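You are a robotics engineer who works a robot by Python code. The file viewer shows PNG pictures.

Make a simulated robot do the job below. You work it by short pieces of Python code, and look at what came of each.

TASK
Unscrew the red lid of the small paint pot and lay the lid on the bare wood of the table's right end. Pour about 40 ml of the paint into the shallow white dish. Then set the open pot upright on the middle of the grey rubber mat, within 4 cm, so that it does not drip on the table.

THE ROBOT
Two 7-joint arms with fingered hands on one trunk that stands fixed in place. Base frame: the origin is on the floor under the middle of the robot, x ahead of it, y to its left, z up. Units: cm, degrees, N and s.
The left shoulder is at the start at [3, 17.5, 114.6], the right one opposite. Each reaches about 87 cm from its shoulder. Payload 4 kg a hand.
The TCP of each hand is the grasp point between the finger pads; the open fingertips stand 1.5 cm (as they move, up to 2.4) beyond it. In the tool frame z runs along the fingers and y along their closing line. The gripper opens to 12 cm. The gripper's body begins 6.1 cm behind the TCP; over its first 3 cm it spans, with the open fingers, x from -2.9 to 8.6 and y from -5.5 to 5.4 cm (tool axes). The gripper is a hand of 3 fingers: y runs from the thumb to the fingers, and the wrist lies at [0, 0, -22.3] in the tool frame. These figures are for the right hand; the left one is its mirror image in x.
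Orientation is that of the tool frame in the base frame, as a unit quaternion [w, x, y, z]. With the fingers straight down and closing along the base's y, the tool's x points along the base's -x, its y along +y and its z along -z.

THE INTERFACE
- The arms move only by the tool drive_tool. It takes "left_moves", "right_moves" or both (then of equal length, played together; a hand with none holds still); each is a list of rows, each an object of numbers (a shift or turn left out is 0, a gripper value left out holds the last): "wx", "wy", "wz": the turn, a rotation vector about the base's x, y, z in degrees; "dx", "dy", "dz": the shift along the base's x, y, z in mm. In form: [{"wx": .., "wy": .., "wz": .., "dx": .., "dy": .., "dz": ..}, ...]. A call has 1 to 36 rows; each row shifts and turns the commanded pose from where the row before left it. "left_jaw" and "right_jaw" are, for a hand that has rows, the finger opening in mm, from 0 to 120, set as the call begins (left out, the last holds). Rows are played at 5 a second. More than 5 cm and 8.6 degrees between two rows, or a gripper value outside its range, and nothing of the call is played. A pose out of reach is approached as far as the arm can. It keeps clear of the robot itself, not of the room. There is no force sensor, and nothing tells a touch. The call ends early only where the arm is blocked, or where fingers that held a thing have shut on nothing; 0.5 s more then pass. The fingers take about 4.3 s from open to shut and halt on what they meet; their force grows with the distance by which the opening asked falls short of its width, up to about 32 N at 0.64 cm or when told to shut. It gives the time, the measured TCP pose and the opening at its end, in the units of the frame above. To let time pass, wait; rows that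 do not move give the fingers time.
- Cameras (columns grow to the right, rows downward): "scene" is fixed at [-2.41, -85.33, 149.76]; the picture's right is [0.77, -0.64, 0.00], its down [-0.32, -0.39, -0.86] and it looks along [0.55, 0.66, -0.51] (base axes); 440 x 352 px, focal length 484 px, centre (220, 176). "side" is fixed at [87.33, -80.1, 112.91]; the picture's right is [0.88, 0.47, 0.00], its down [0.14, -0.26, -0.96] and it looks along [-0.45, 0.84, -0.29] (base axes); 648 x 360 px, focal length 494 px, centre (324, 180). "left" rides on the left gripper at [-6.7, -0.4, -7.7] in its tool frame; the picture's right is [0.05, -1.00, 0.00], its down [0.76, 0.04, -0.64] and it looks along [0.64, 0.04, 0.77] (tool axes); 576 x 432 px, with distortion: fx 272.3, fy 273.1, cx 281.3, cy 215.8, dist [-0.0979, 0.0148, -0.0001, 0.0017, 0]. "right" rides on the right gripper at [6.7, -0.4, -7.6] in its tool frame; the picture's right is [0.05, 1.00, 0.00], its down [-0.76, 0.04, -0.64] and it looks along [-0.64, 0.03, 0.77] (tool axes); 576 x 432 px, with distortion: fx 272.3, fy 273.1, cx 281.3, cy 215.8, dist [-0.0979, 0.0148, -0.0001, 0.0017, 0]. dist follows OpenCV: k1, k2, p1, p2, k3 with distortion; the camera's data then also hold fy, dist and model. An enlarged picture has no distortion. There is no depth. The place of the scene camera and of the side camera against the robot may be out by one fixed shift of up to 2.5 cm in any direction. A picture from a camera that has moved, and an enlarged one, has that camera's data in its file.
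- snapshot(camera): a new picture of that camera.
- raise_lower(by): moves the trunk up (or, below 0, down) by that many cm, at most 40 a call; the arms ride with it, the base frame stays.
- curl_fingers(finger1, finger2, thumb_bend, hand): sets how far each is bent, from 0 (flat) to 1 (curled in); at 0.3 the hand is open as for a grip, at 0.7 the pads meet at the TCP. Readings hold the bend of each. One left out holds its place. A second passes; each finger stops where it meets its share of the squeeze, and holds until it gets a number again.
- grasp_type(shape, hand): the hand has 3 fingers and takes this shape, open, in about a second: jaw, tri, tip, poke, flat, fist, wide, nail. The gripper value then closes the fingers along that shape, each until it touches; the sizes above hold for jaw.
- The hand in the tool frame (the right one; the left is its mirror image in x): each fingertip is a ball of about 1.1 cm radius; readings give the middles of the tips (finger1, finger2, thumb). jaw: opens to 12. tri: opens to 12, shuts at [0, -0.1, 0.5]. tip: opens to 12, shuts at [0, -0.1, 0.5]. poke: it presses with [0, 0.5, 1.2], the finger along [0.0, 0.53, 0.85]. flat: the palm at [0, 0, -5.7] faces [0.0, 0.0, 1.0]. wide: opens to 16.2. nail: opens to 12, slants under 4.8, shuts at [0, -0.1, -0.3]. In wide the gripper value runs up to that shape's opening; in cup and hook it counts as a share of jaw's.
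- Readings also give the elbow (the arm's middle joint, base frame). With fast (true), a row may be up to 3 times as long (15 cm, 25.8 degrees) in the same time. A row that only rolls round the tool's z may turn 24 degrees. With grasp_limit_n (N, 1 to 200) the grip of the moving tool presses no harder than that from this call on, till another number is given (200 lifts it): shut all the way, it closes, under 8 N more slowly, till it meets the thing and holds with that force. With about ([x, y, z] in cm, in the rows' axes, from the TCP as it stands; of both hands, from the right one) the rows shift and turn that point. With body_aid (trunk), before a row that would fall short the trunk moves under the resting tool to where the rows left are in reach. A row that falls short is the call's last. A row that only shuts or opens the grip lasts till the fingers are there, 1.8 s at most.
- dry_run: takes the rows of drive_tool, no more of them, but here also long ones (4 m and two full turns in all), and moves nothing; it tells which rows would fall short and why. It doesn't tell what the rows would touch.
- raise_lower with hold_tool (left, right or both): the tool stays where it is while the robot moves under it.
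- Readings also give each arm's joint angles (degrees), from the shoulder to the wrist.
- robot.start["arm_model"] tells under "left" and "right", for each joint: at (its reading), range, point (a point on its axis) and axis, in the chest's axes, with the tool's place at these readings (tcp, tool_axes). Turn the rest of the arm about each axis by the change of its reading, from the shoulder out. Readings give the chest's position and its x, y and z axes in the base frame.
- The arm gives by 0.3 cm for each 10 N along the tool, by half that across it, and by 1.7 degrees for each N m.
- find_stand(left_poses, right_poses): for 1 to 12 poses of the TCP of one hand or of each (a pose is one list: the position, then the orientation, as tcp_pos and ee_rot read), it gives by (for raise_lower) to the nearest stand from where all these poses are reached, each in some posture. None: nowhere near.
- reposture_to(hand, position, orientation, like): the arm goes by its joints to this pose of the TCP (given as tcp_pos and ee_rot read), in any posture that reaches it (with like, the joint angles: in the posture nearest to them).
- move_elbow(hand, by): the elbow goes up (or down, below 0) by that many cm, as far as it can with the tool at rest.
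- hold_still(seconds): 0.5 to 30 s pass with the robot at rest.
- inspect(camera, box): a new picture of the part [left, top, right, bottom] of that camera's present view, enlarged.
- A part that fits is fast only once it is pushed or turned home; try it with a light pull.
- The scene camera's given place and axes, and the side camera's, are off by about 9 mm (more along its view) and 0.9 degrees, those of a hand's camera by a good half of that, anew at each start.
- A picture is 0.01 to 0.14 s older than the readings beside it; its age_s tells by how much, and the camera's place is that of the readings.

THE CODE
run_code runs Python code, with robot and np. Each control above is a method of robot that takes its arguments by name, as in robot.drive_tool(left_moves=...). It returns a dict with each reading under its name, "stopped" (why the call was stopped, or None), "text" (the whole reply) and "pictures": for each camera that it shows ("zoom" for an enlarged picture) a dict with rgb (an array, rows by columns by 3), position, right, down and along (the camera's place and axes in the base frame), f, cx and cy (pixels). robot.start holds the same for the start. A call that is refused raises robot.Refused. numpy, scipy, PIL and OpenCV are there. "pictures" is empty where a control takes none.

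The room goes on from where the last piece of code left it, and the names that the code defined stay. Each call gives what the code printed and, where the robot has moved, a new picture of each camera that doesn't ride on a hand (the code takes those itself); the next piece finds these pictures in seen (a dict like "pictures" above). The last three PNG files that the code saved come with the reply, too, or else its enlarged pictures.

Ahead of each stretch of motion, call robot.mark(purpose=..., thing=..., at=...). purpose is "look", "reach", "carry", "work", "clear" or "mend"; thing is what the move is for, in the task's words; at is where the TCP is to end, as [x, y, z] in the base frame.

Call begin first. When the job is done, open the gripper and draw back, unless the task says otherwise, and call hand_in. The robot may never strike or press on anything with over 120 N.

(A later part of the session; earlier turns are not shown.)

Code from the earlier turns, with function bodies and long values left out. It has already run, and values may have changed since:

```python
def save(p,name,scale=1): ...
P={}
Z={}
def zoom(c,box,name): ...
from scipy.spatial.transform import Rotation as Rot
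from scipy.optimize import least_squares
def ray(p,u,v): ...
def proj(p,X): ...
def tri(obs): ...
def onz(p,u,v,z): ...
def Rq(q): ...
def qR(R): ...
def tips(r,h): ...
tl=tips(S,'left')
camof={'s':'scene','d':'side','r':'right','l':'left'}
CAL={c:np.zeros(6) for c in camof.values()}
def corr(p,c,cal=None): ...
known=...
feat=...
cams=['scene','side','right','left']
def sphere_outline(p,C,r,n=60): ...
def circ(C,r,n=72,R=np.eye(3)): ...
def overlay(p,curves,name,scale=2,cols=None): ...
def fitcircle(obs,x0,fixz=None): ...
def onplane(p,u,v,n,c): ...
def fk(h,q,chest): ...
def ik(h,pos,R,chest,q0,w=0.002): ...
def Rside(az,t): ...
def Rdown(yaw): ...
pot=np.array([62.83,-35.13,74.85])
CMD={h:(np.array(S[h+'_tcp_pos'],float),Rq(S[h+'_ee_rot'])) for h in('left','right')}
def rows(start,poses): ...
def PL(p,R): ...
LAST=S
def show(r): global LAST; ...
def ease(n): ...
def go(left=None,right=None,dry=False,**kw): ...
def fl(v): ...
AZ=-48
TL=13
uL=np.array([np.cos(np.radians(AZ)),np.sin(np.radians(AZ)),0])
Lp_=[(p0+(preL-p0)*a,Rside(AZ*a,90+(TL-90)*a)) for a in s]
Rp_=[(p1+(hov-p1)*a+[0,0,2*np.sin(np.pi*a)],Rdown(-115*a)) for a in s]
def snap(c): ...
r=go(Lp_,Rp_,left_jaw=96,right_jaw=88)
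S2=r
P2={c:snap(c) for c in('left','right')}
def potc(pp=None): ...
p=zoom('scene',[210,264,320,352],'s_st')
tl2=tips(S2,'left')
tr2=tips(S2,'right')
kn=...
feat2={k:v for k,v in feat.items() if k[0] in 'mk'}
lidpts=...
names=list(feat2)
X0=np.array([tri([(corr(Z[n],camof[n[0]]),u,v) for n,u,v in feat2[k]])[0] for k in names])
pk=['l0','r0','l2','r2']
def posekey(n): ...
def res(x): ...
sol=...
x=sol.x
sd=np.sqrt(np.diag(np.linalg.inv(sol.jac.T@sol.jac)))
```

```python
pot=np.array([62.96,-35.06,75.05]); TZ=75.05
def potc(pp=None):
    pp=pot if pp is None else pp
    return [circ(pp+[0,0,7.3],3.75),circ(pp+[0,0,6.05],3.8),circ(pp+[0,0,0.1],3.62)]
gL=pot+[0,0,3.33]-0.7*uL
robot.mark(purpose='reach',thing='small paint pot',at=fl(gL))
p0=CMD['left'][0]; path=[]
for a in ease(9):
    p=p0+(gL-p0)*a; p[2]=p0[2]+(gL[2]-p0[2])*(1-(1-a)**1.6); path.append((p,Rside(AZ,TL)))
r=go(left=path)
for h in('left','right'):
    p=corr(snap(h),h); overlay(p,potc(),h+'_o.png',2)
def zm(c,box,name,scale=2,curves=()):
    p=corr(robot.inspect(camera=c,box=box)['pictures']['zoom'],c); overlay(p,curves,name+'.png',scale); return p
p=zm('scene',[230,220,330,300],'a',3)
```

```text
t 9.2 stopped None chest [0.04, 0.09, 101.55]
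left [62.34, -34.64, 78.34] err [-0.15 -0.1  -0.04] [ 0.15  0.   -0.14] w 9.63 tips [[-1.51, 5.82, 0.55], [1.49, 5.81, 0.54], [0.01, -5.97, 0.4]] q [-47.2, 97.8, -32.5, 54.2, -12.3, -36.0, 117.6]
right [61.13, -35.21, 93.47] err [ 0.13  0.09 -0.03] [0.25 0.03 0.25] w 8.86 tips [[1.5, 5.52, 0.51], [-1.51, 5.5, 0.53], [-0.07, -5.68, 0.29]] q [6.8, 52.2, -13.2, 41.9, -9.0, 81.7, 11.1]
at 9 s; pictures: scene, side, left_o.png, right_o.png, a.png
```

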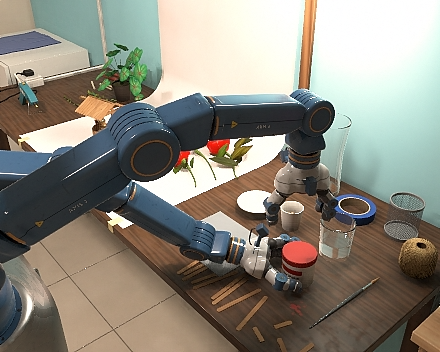

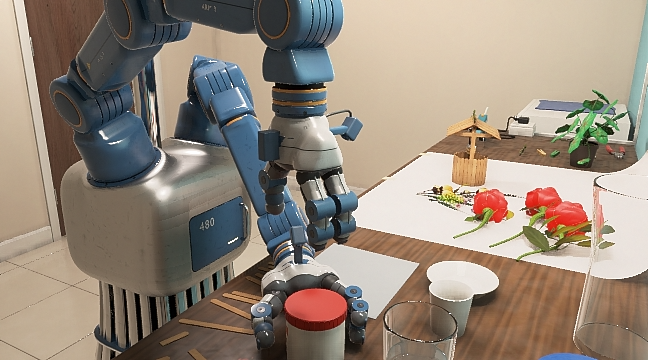

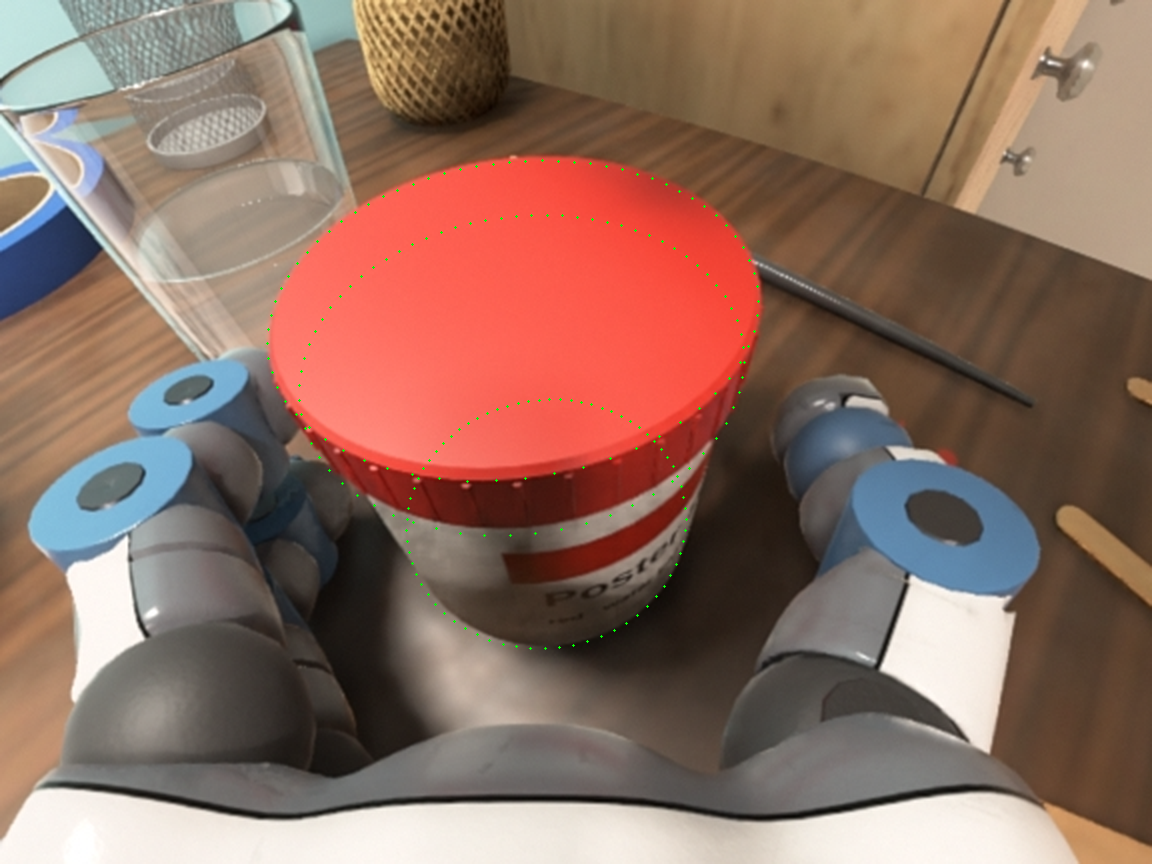

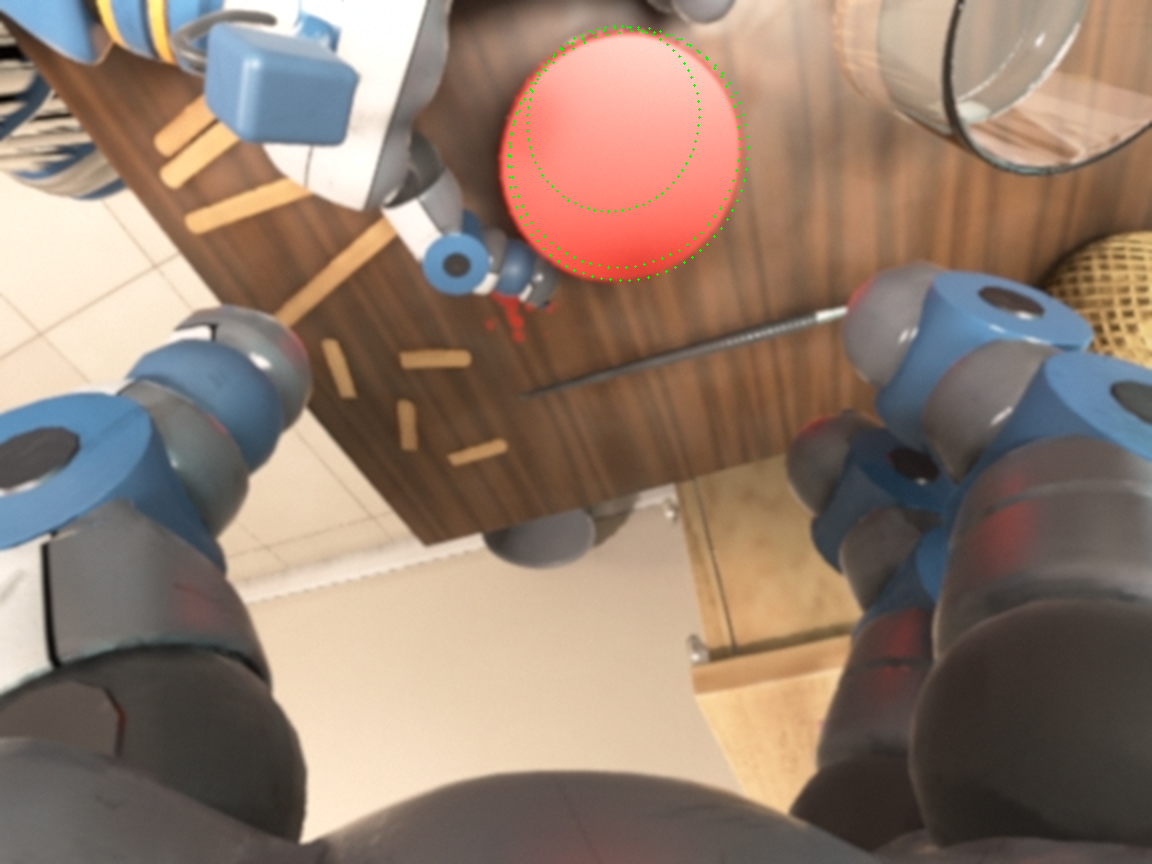

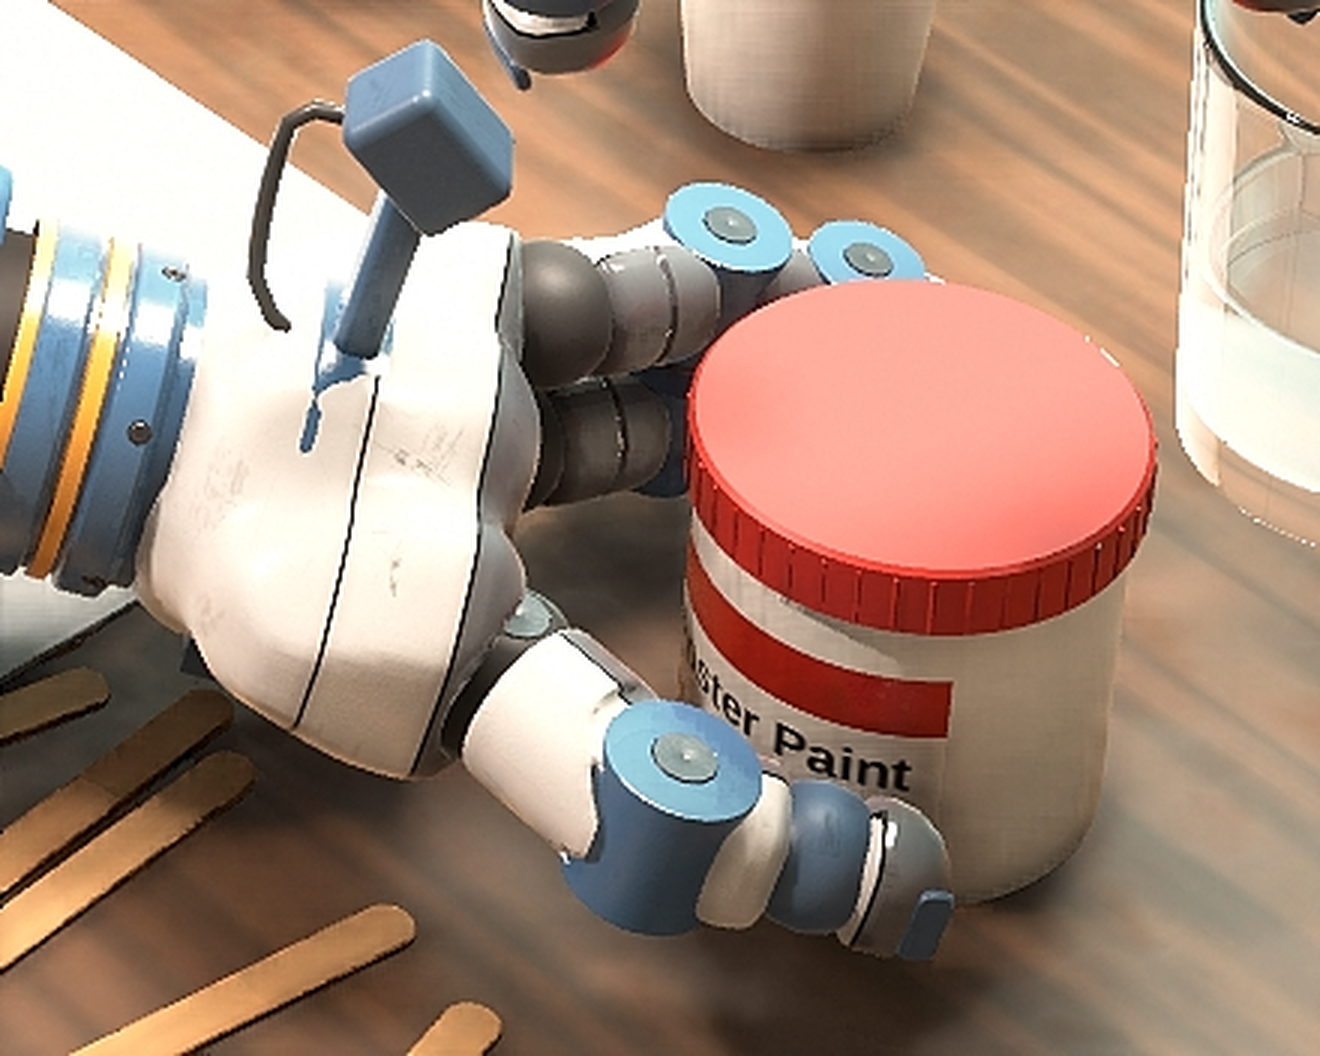

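```python
gL=gL+[0.14,0.0,0]
r=go(left=[(gL,Rside(AZ,TL))]*4,left_jaw=55)
p=corr(snap('left'),'left'); overlay(p,potc(),'left_o.png',2)
p=zm('scene',[230,220,330,300],'a',3,potc())
p=zm('side',[240,270,400,360],'b',2,potc())
print(tips(r,'left')-pot)
```

```text
t 11.0 stopped None chest [0.05, 0.09, 101.55]
left [62.54, -34.56, 78.21] err [-0.09 -0.02 -0.17] [ 0.3   0.11 -0.07] w 6.39 tips [[-1.48, 4.32, 0.48], [1.42, 4.3, 0.57], [0.01, -4.33, 0.34]] q [-47.0, 97.8, -32.5, 54.0, -12.6, -35.8, 117.7]
right [61.14, -35.22, 93.45] err [ 0.14  0.08 -0.05] [0.19 0.12 0.25] w 8.86 tips [[1.5, 5.52, 0.51], [-1.51, 5.5, 0.53], [-0.07, -5.68, 0.29]] q [6.8, 52.2, -13.2, 41.9, -9.0, 81.7, 11.1]
[[ 3.33  2.78  4.5 ]
 [ 2.93  3.21  1.66]
 [-3.42 -2.64  3.06]]
at 11 s; pictures: scene, side, left_o.png, a.png, b.png
```

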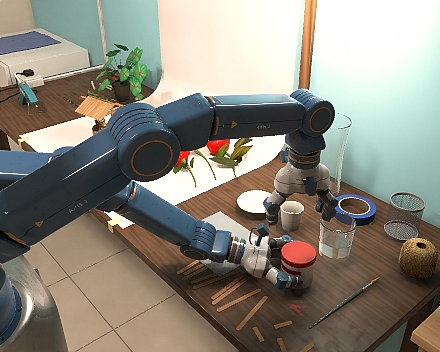

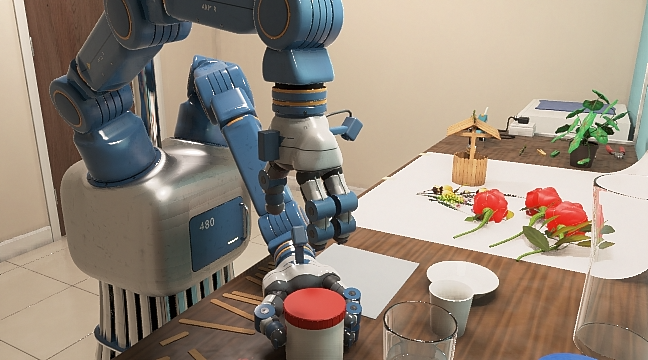

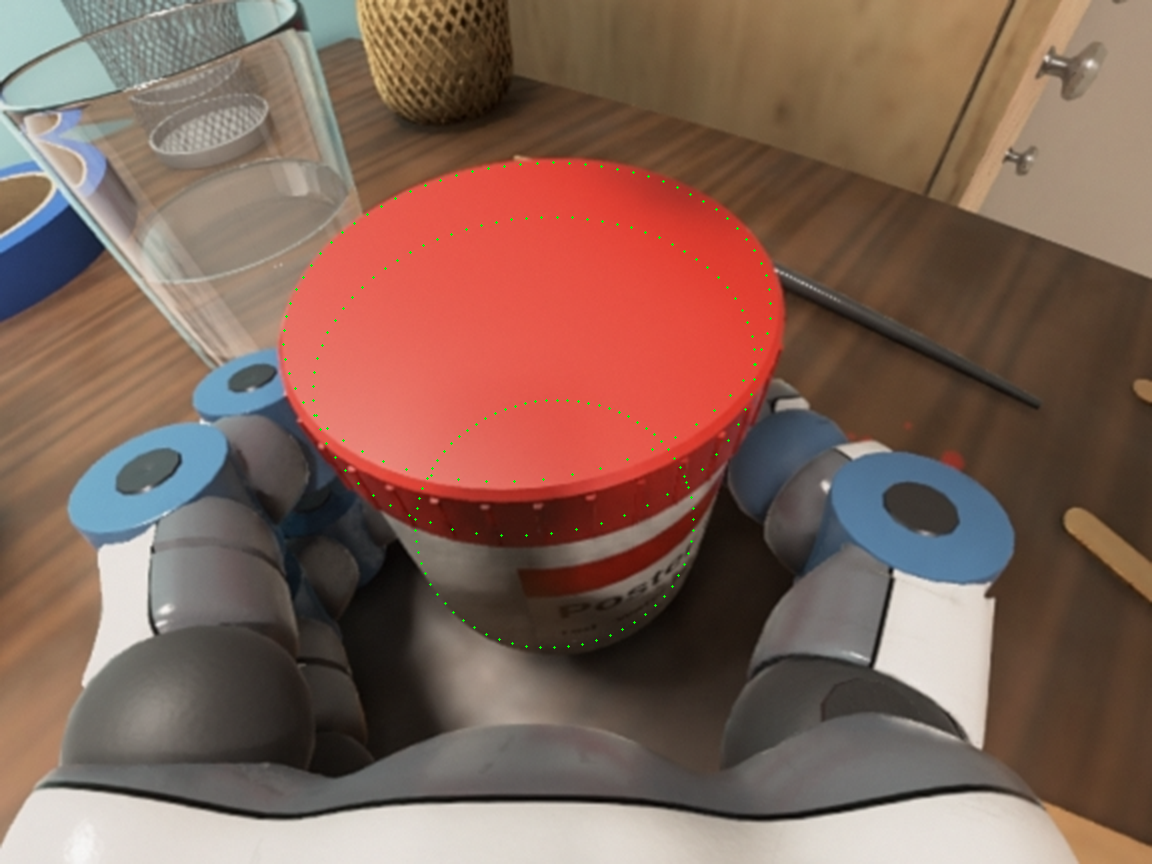

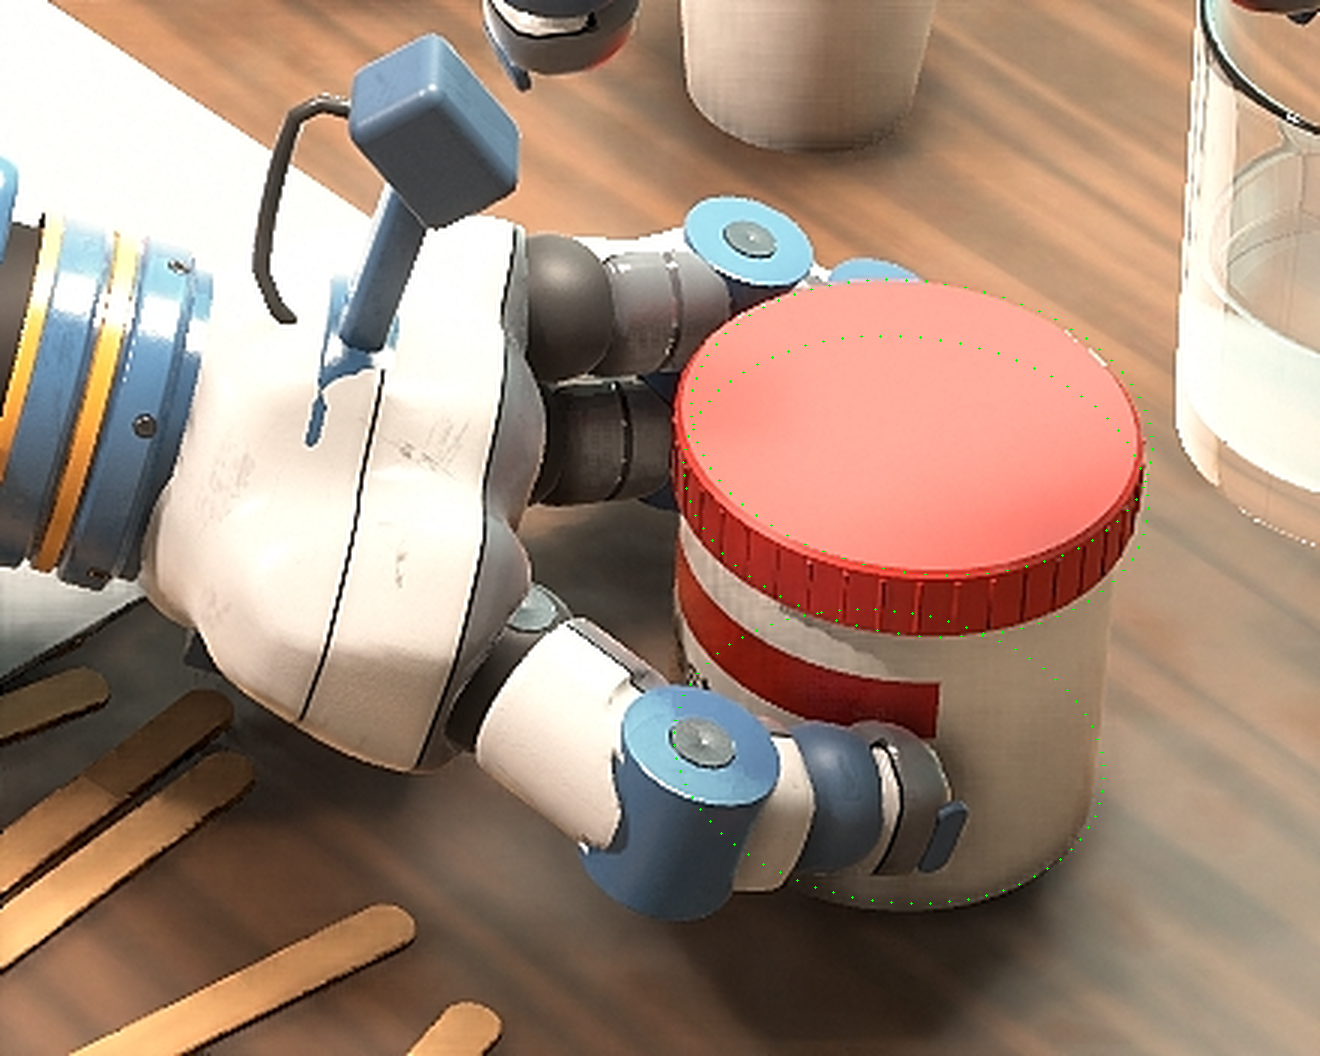

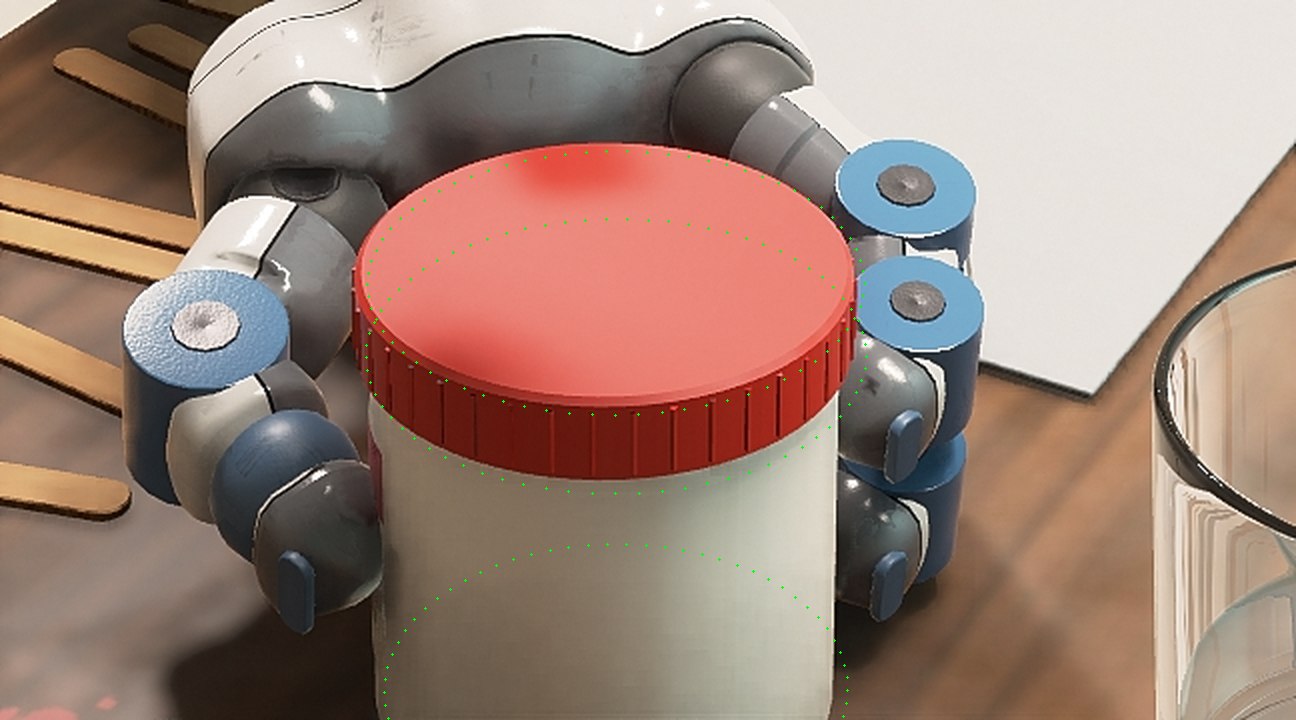

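```python
pa=zm('scene',[230,220,330,300],'a',3); pb=zm('side',[240,270,400,360],'b',2); pl=corr(snap('left'),'left')
L,e=fitcircle([(pa,[(677/3,400/3),(900/3,280/3),(1143/3,445/3),(930/3,577/3)]),(pb,[(356/2,275/2),(605/2,143/2),(855/2,270/2),(605/2,406/2)]),(pl,[(279/2,345/2),(555/2,158/2),(785/2,310/2),(510/2,502/2)])],[62.8,-35,82.35,3.8]); print(L,e)
pot=np.array([L[0],L[1],TZ])
def rpose(yaw,z,off=0.1,c=None):
    R=Rdown(yaw); c=pot if c is None else c
    return (np.array([c[0],c[1],z])-off*R[:,1],R)
g=rpose(-106,82.35)
robot.mark(purpose='reach',thing='red lid',at=fl(g[0]))
p0=CMD['right'][0]; path=[]
for a in ease(11):
    b=1-(1-a)**4; p=p0+(g[0]-p0)*b; p[2]=p0[2]+(g[0][2]-p0[2])*a; path.append((p,Rdown(-115+9*b)))
r=go(right=path,right_jaw=84)
p=corr(snap('left'),'left'); overlay(p,[],'left_o.png',2)
p=zm('scene',[230,200,340,290],'a',3)
p=zm('side',[230,220,400,360],'b',2.5)
print(tips(r,'right')-pot)
```

```text
[ 62.74 -34.97  82.41   3.8 ] 1.05
t 13.7 stopped None chest [0.05, 0.09, 101.55]
left [62.55, -34.58, 78.26] err [-0.08 -0.04 -0.12] [ 0.13 -0.09  0.03] w 6.39 tips [[-1.48, 4.32, 0.48], [1.42, 4.3, 0.57], [0.01, -4.33, 0.34]] q [-47.0, 97.8, -32.5, 53.9, -12.5, -35.9, 117.7]
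right [62.74, -34.95, 82.28] err [ 0.09 -0.01 -0.07] [-0.07  0.09 -0.26] w 8.39 tips [[1.5, 5.2, 0.5], [-1.48, 5.21, 0.49], [0.06, -5.41, 0.31]] q [10.4, 62.2, -11.6, 41.8, -9.6, 71.4, 3.5]
[[ 5.41 -0.    6.72]
 [ 4.58 -2.86  6.74]
 [-5.18  1.59  6.93]]
at 14 s; pictures: scene, side, left_o.png, a.png, b.png
```

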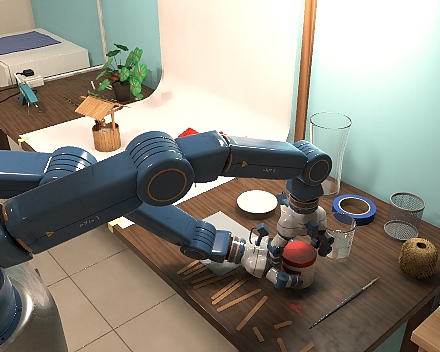

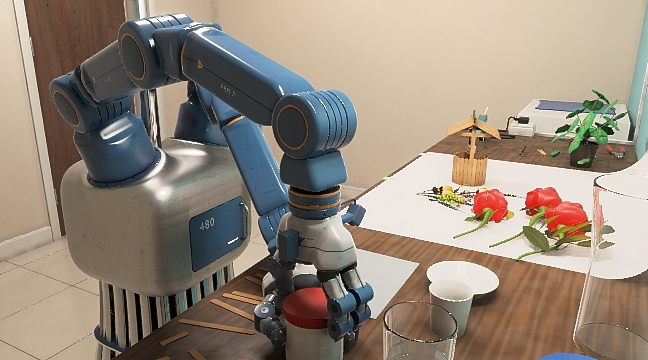

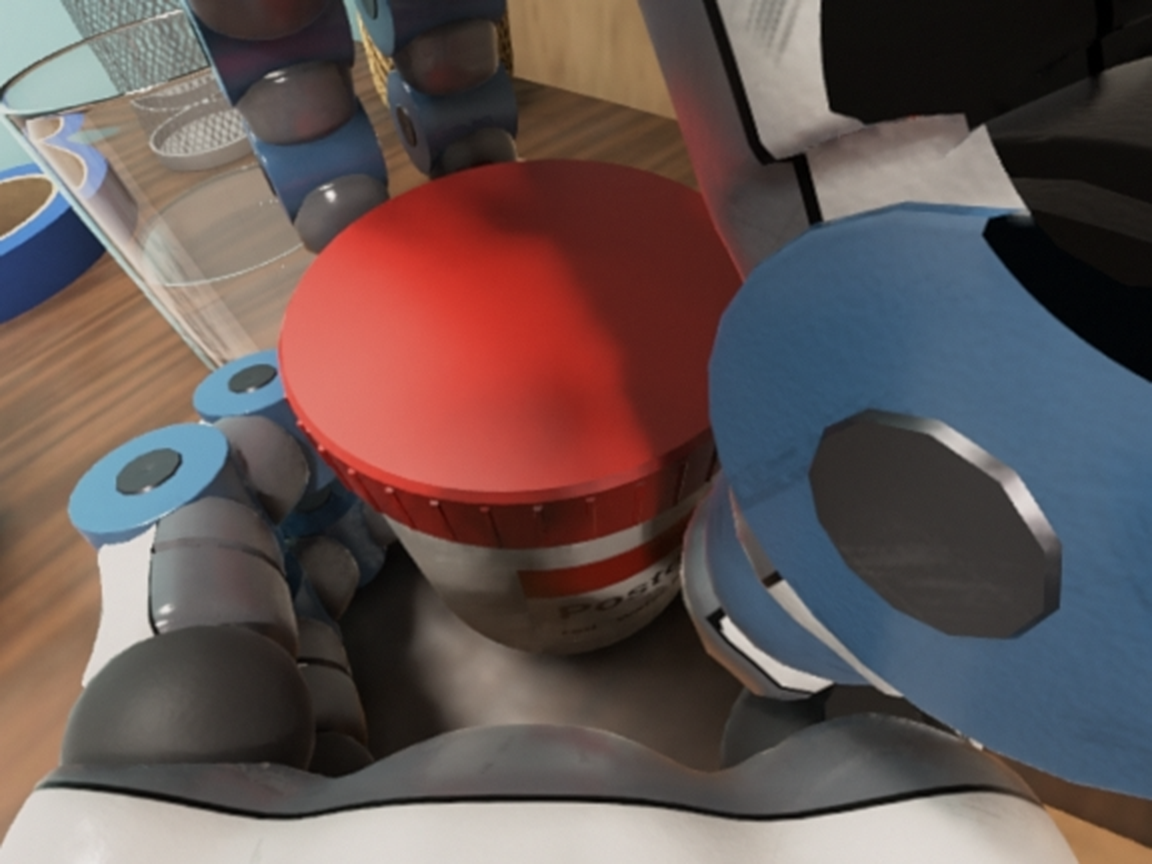

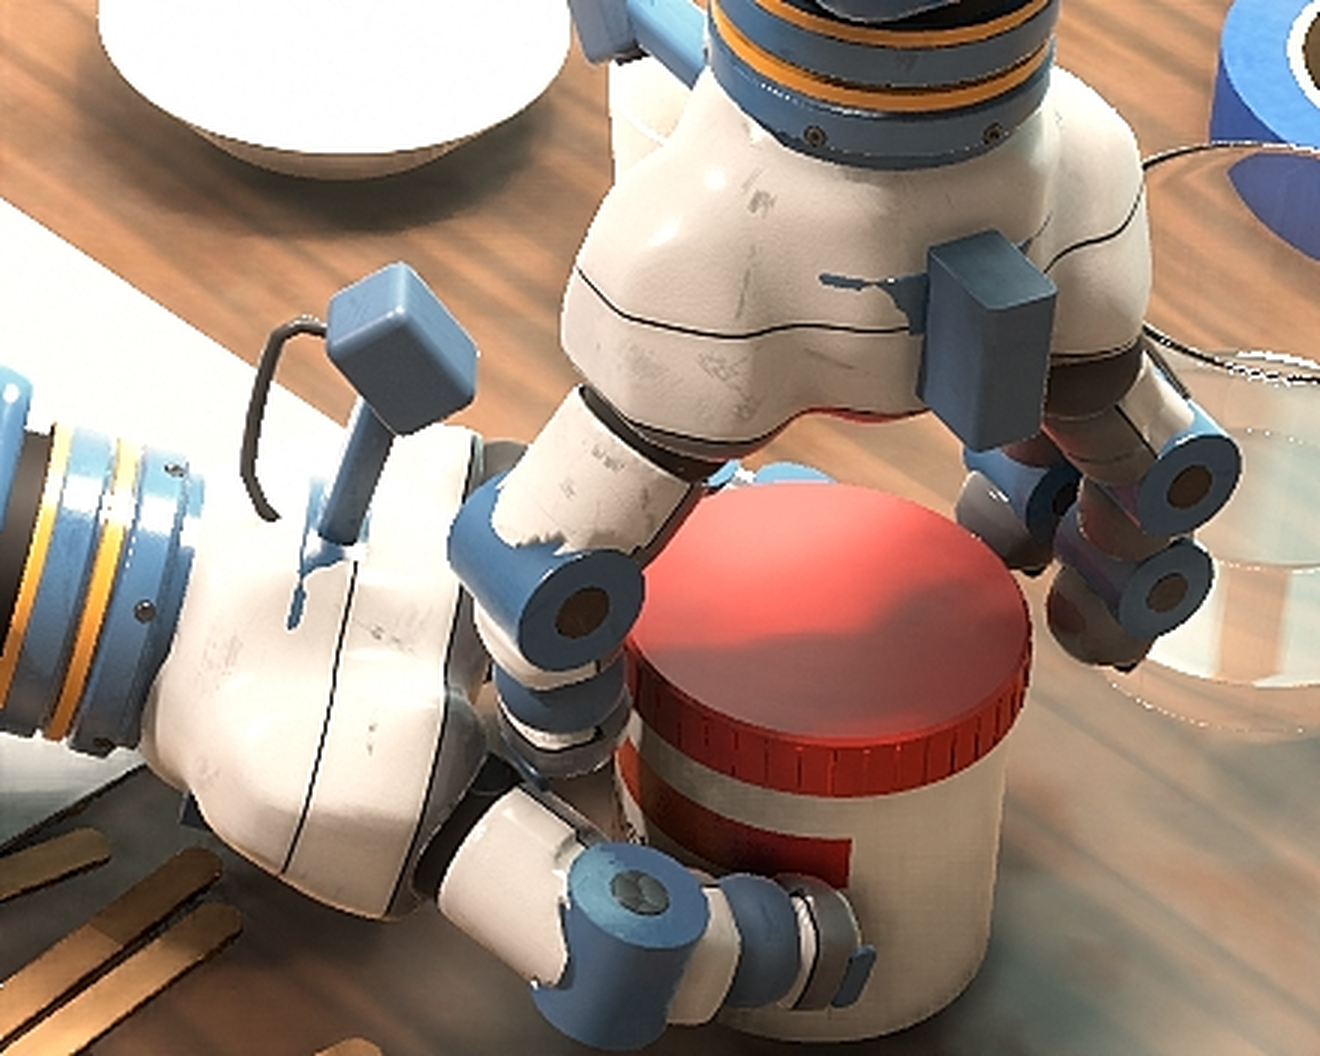

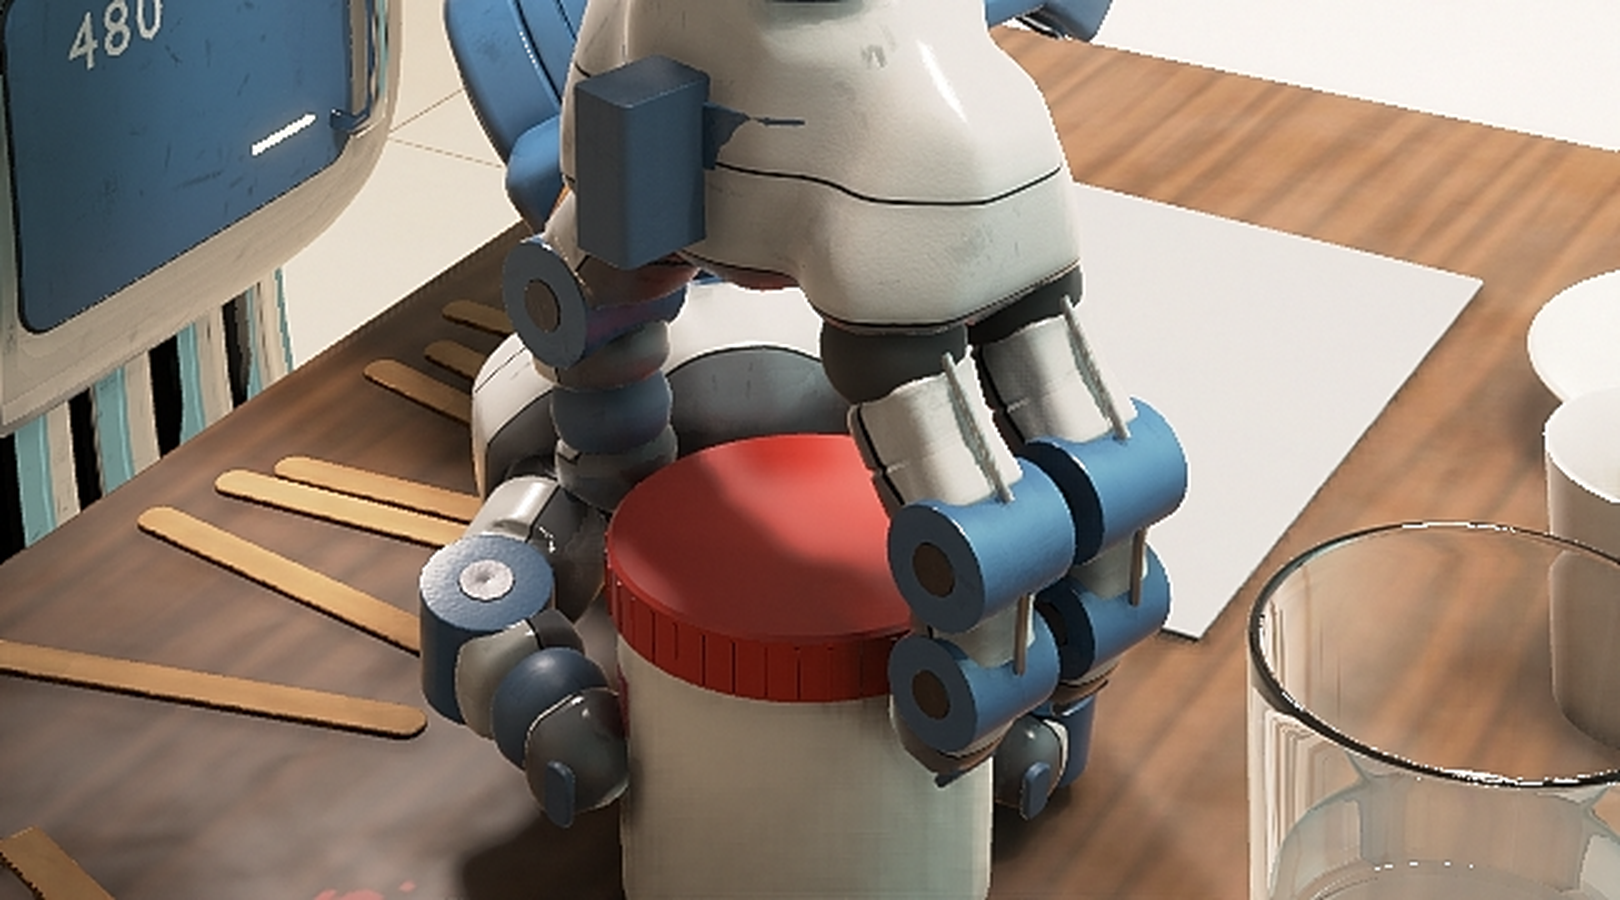

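```python
robot.mark(purpose='work',thing='red lid',at=fl(g[0]))
path=[rpose(-106,82.38)]*4+[rpose(-106+30*a,82.38+0.04*a) for a in ease(5)]
r=go(right=path,right_jaw=55)
def views():
    p=corr(snap('left'),'left'); overlay(p,[],'left_o.png',2)
    zm('scene',[230,200,340,290],'a',3)
    zm('side',[230,220,400,360],'b',2.5)
views(); print(tips(r,'right')-pot)
```

```text
t 16.5 stopped None chest [0.05, 0.09, 101.55]
left [62.62, -34.54, 78.46] err [-0.01 -0.    0.08] [-0.01  0.04  0.67] w 6.45 tips [[-1.45, 4.12, 0.32], [1.55, 4.15, 0.35], [-0.01, -4.6, 0.37]] q [-47.4, 97.8, -32.6, 54.1, -10.8, -35.4, 116.9]
right [62.72, -35.15, 82.23] err [ 0.08 -0.16 -0.19] [ 0.05  0.25 -0.76] w 6.72 tips [[1.52, 4.52, 0.52], [-1.66, 4.54, 0.49], [0.02, -4.52, 0.28]] q [12.3, 61.6, -6.7, 42.4, -14.1, 71.5, -24.6]
[[ 4.03  2.33  6.64]
 [ 4.78 -0.76  6.67]
 [-4.43 -1.2   6.92]]
at 16 s; pictures: scene, side, left_o.png, a.png, b.png
```

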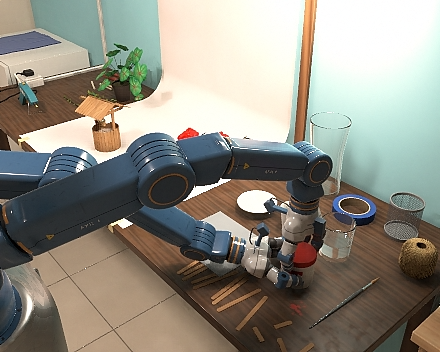

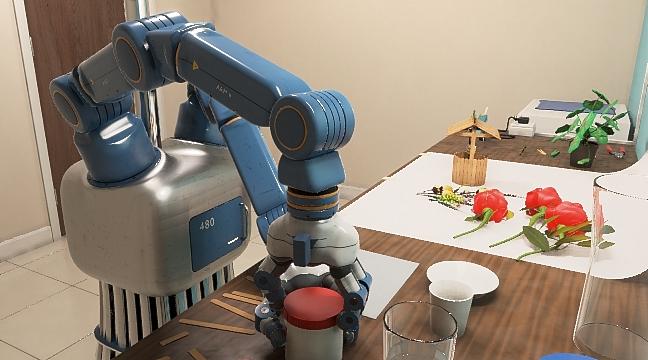

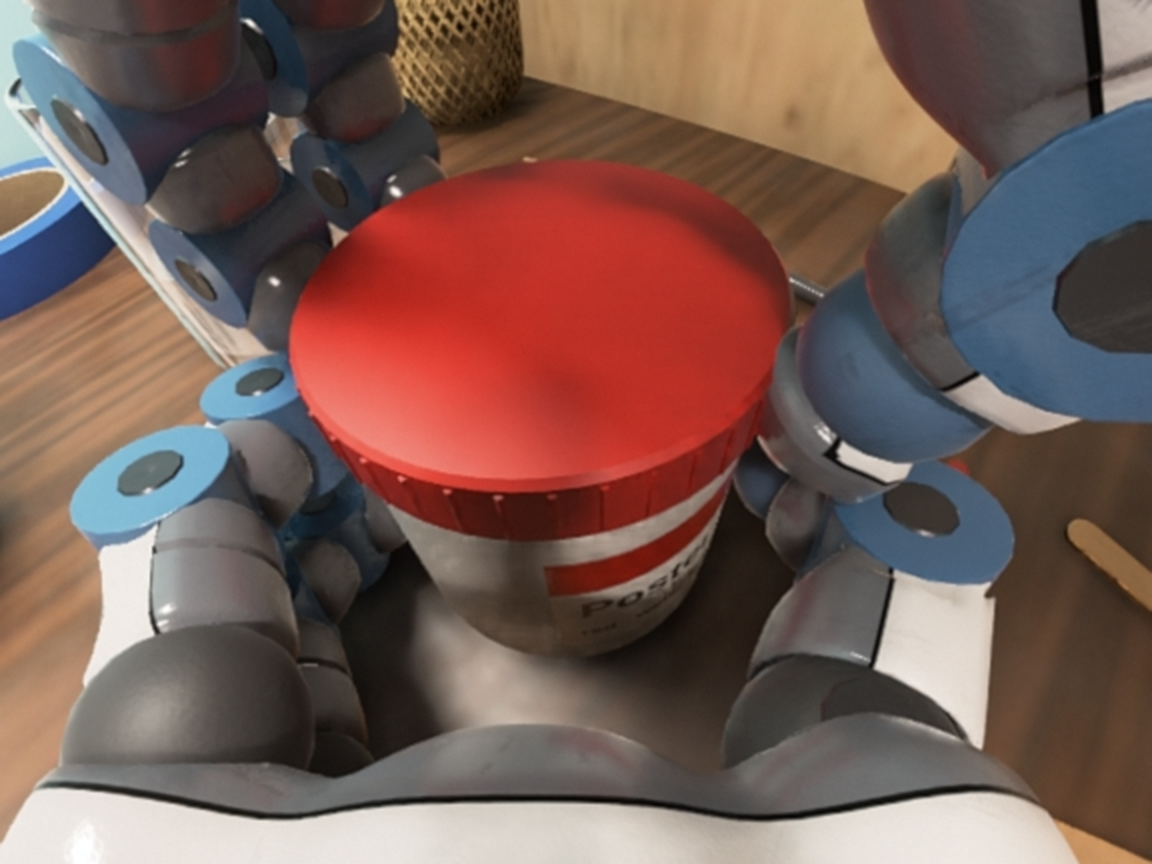

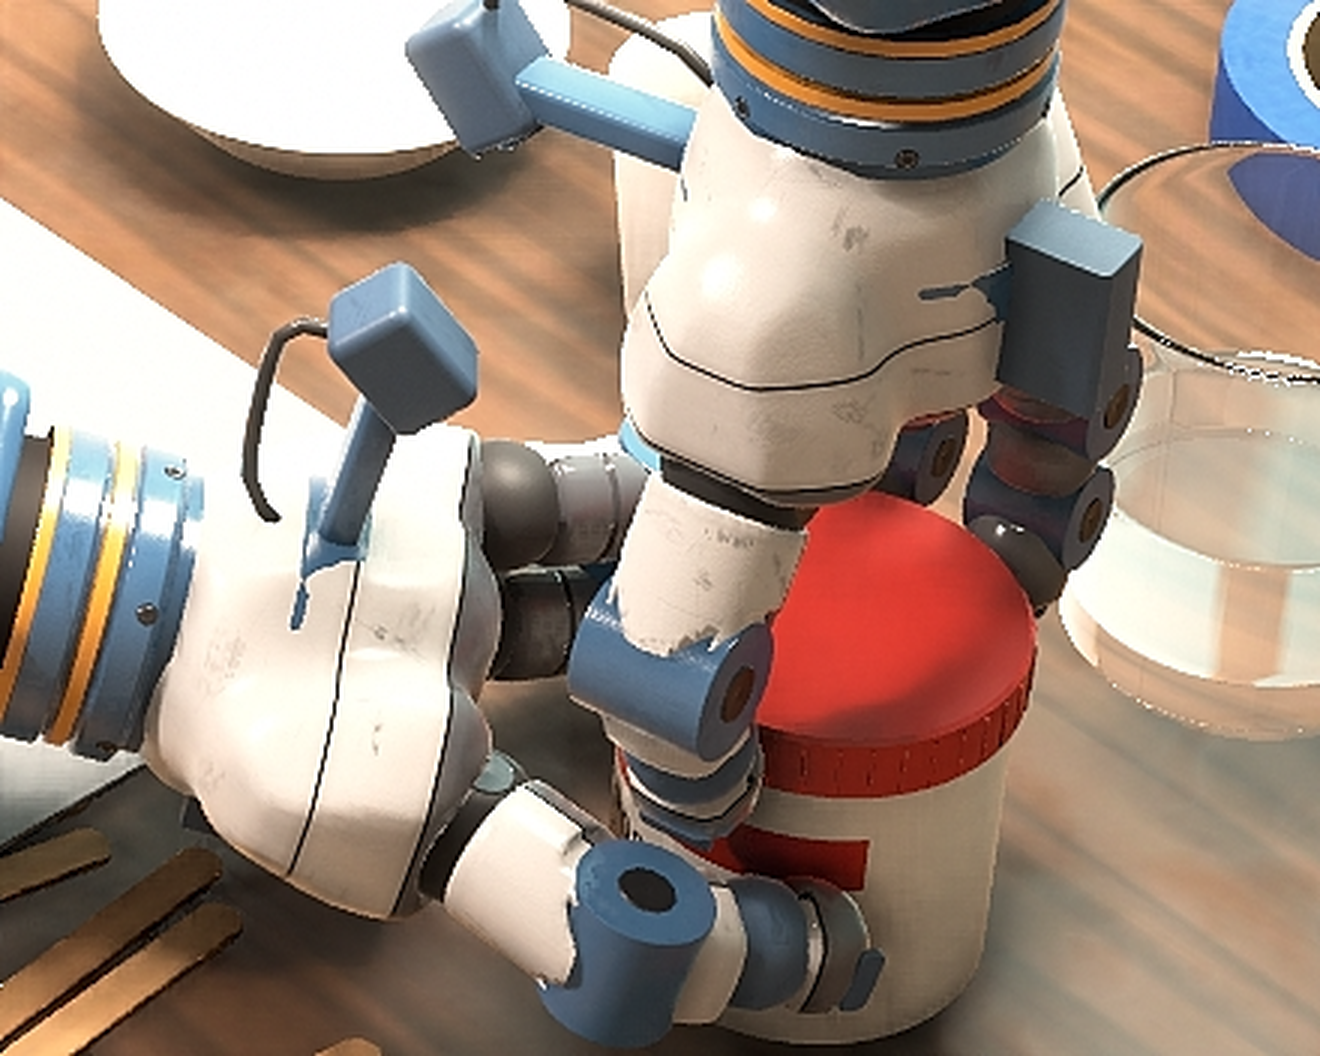

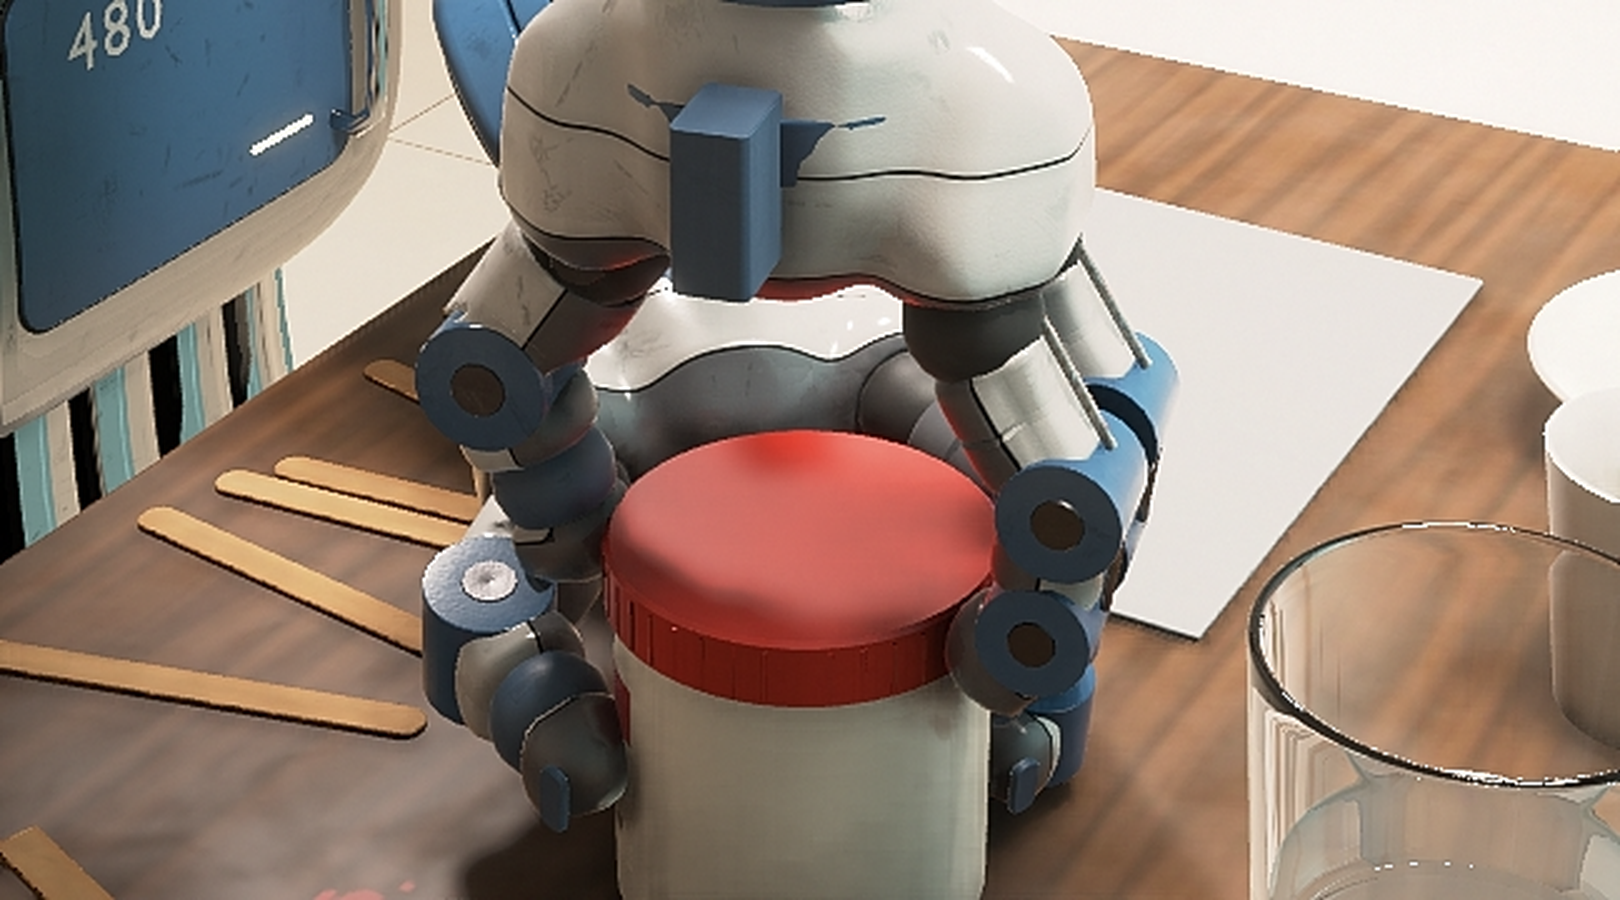

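```python
def redmask(p):
    a=np.asarray(p['rgb']).astype(float); return (a[...,0]>1.6*a[...,1])&(a[...,0]>1.6*a[...,2])&(a[...,0]>60)
pl2=corr(snap('left'),'left')
def fit_tilt(obs,x0,r):
    def f(x):
        R=Rot.from_rotvec(np.radians([x[3],x[4],0])).as_matrix(); out=[]
        for p,pts in obs:
            for u,v in pts: out.append(np.linalg.norm(onplane(p,u,v,R[:,2],R[:,2]@x[:3])-x[:3])-r)
        return np.array(out)
    s=least_squares(f,x0); return s.x,np.abs(s.fun).max()
A=fit_tilt([(pl,[(279/2,345/2),(555/2,158/2),(785/2,310/2),(510/2,502/2),(360/2,216/2),(720/2,207/2)])],[62.7,-35,82.35,0,0],3.8)
B=fit_tilt([(pl2,[(290/2,340/2),(560/2,159/2),(793/2,308/2),(520/2,491/2),(360/2,222/2),(720/2,203/2)])],[62.7,-35,82.35,0,0],3.8)
print(A,B)
def azon(p,u,v,c,r):
    o,d=ray(p,u,v); oo=o[:2]-c[:2]; a=d[:2]@d[:2]; b=oo@d[:2]; t=(-b-np.sqrt(b*b-a*(oo@oo-r*r)))/a; X=o+t*d; return round(np.degrees(np.arctan2(*(X[:2]-c[:2])[::-1])),1),round(X[2],2)
print([azon(pl,u/2,v/2,A[0],3.82) for u,v in[(436,503),(487,510),(539,508),(591,499)]],azon(pl,520/2,571/2,A[0],3.6))
print([azon(pl2,u/2,v/2,B[0],3.82) for u,v in[(449,492),(499,498),(553,497),(605,488)]],azon(pl2,545/2,567/2,B[0],3.6))
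zm('left',[200,215,380,330],'a',2)
zm('side',[290,280,380,355],'b',2)
p=corr(snap('right'),'right'); overlay(p,[],'right_o.png',2)
```

```text
(array([ 62.76, -34.97,  82.42,  -0.79,  -1.42]), np.float64(0.0200414246315348)) (array([ 62.97, -35.23,  82.4 ,  -0.13,  -1.03]), np.float64(0.02959596769057038))
[(np.float64(116.2), np.float64(82.17)), (np.float64(125.5), np.float64(82.17)), (np.float64(134.5), np.float64(82.21)), (np.float64(143.4), np.float64(82.23))] (np.float64(126.9), np.float64(79.92))
[(np.float64(117.2), np.float64(82.22)), (np.float64(126.3), np.float64(82.24)), (np.float64(135.5), np.float64(82.24)), (np.float64(144.5), np.float64(82.27))] (np.float64(131.4), np.float64(79.82))
at 16 s; pictures: a.png, b.png, right_o.png
```

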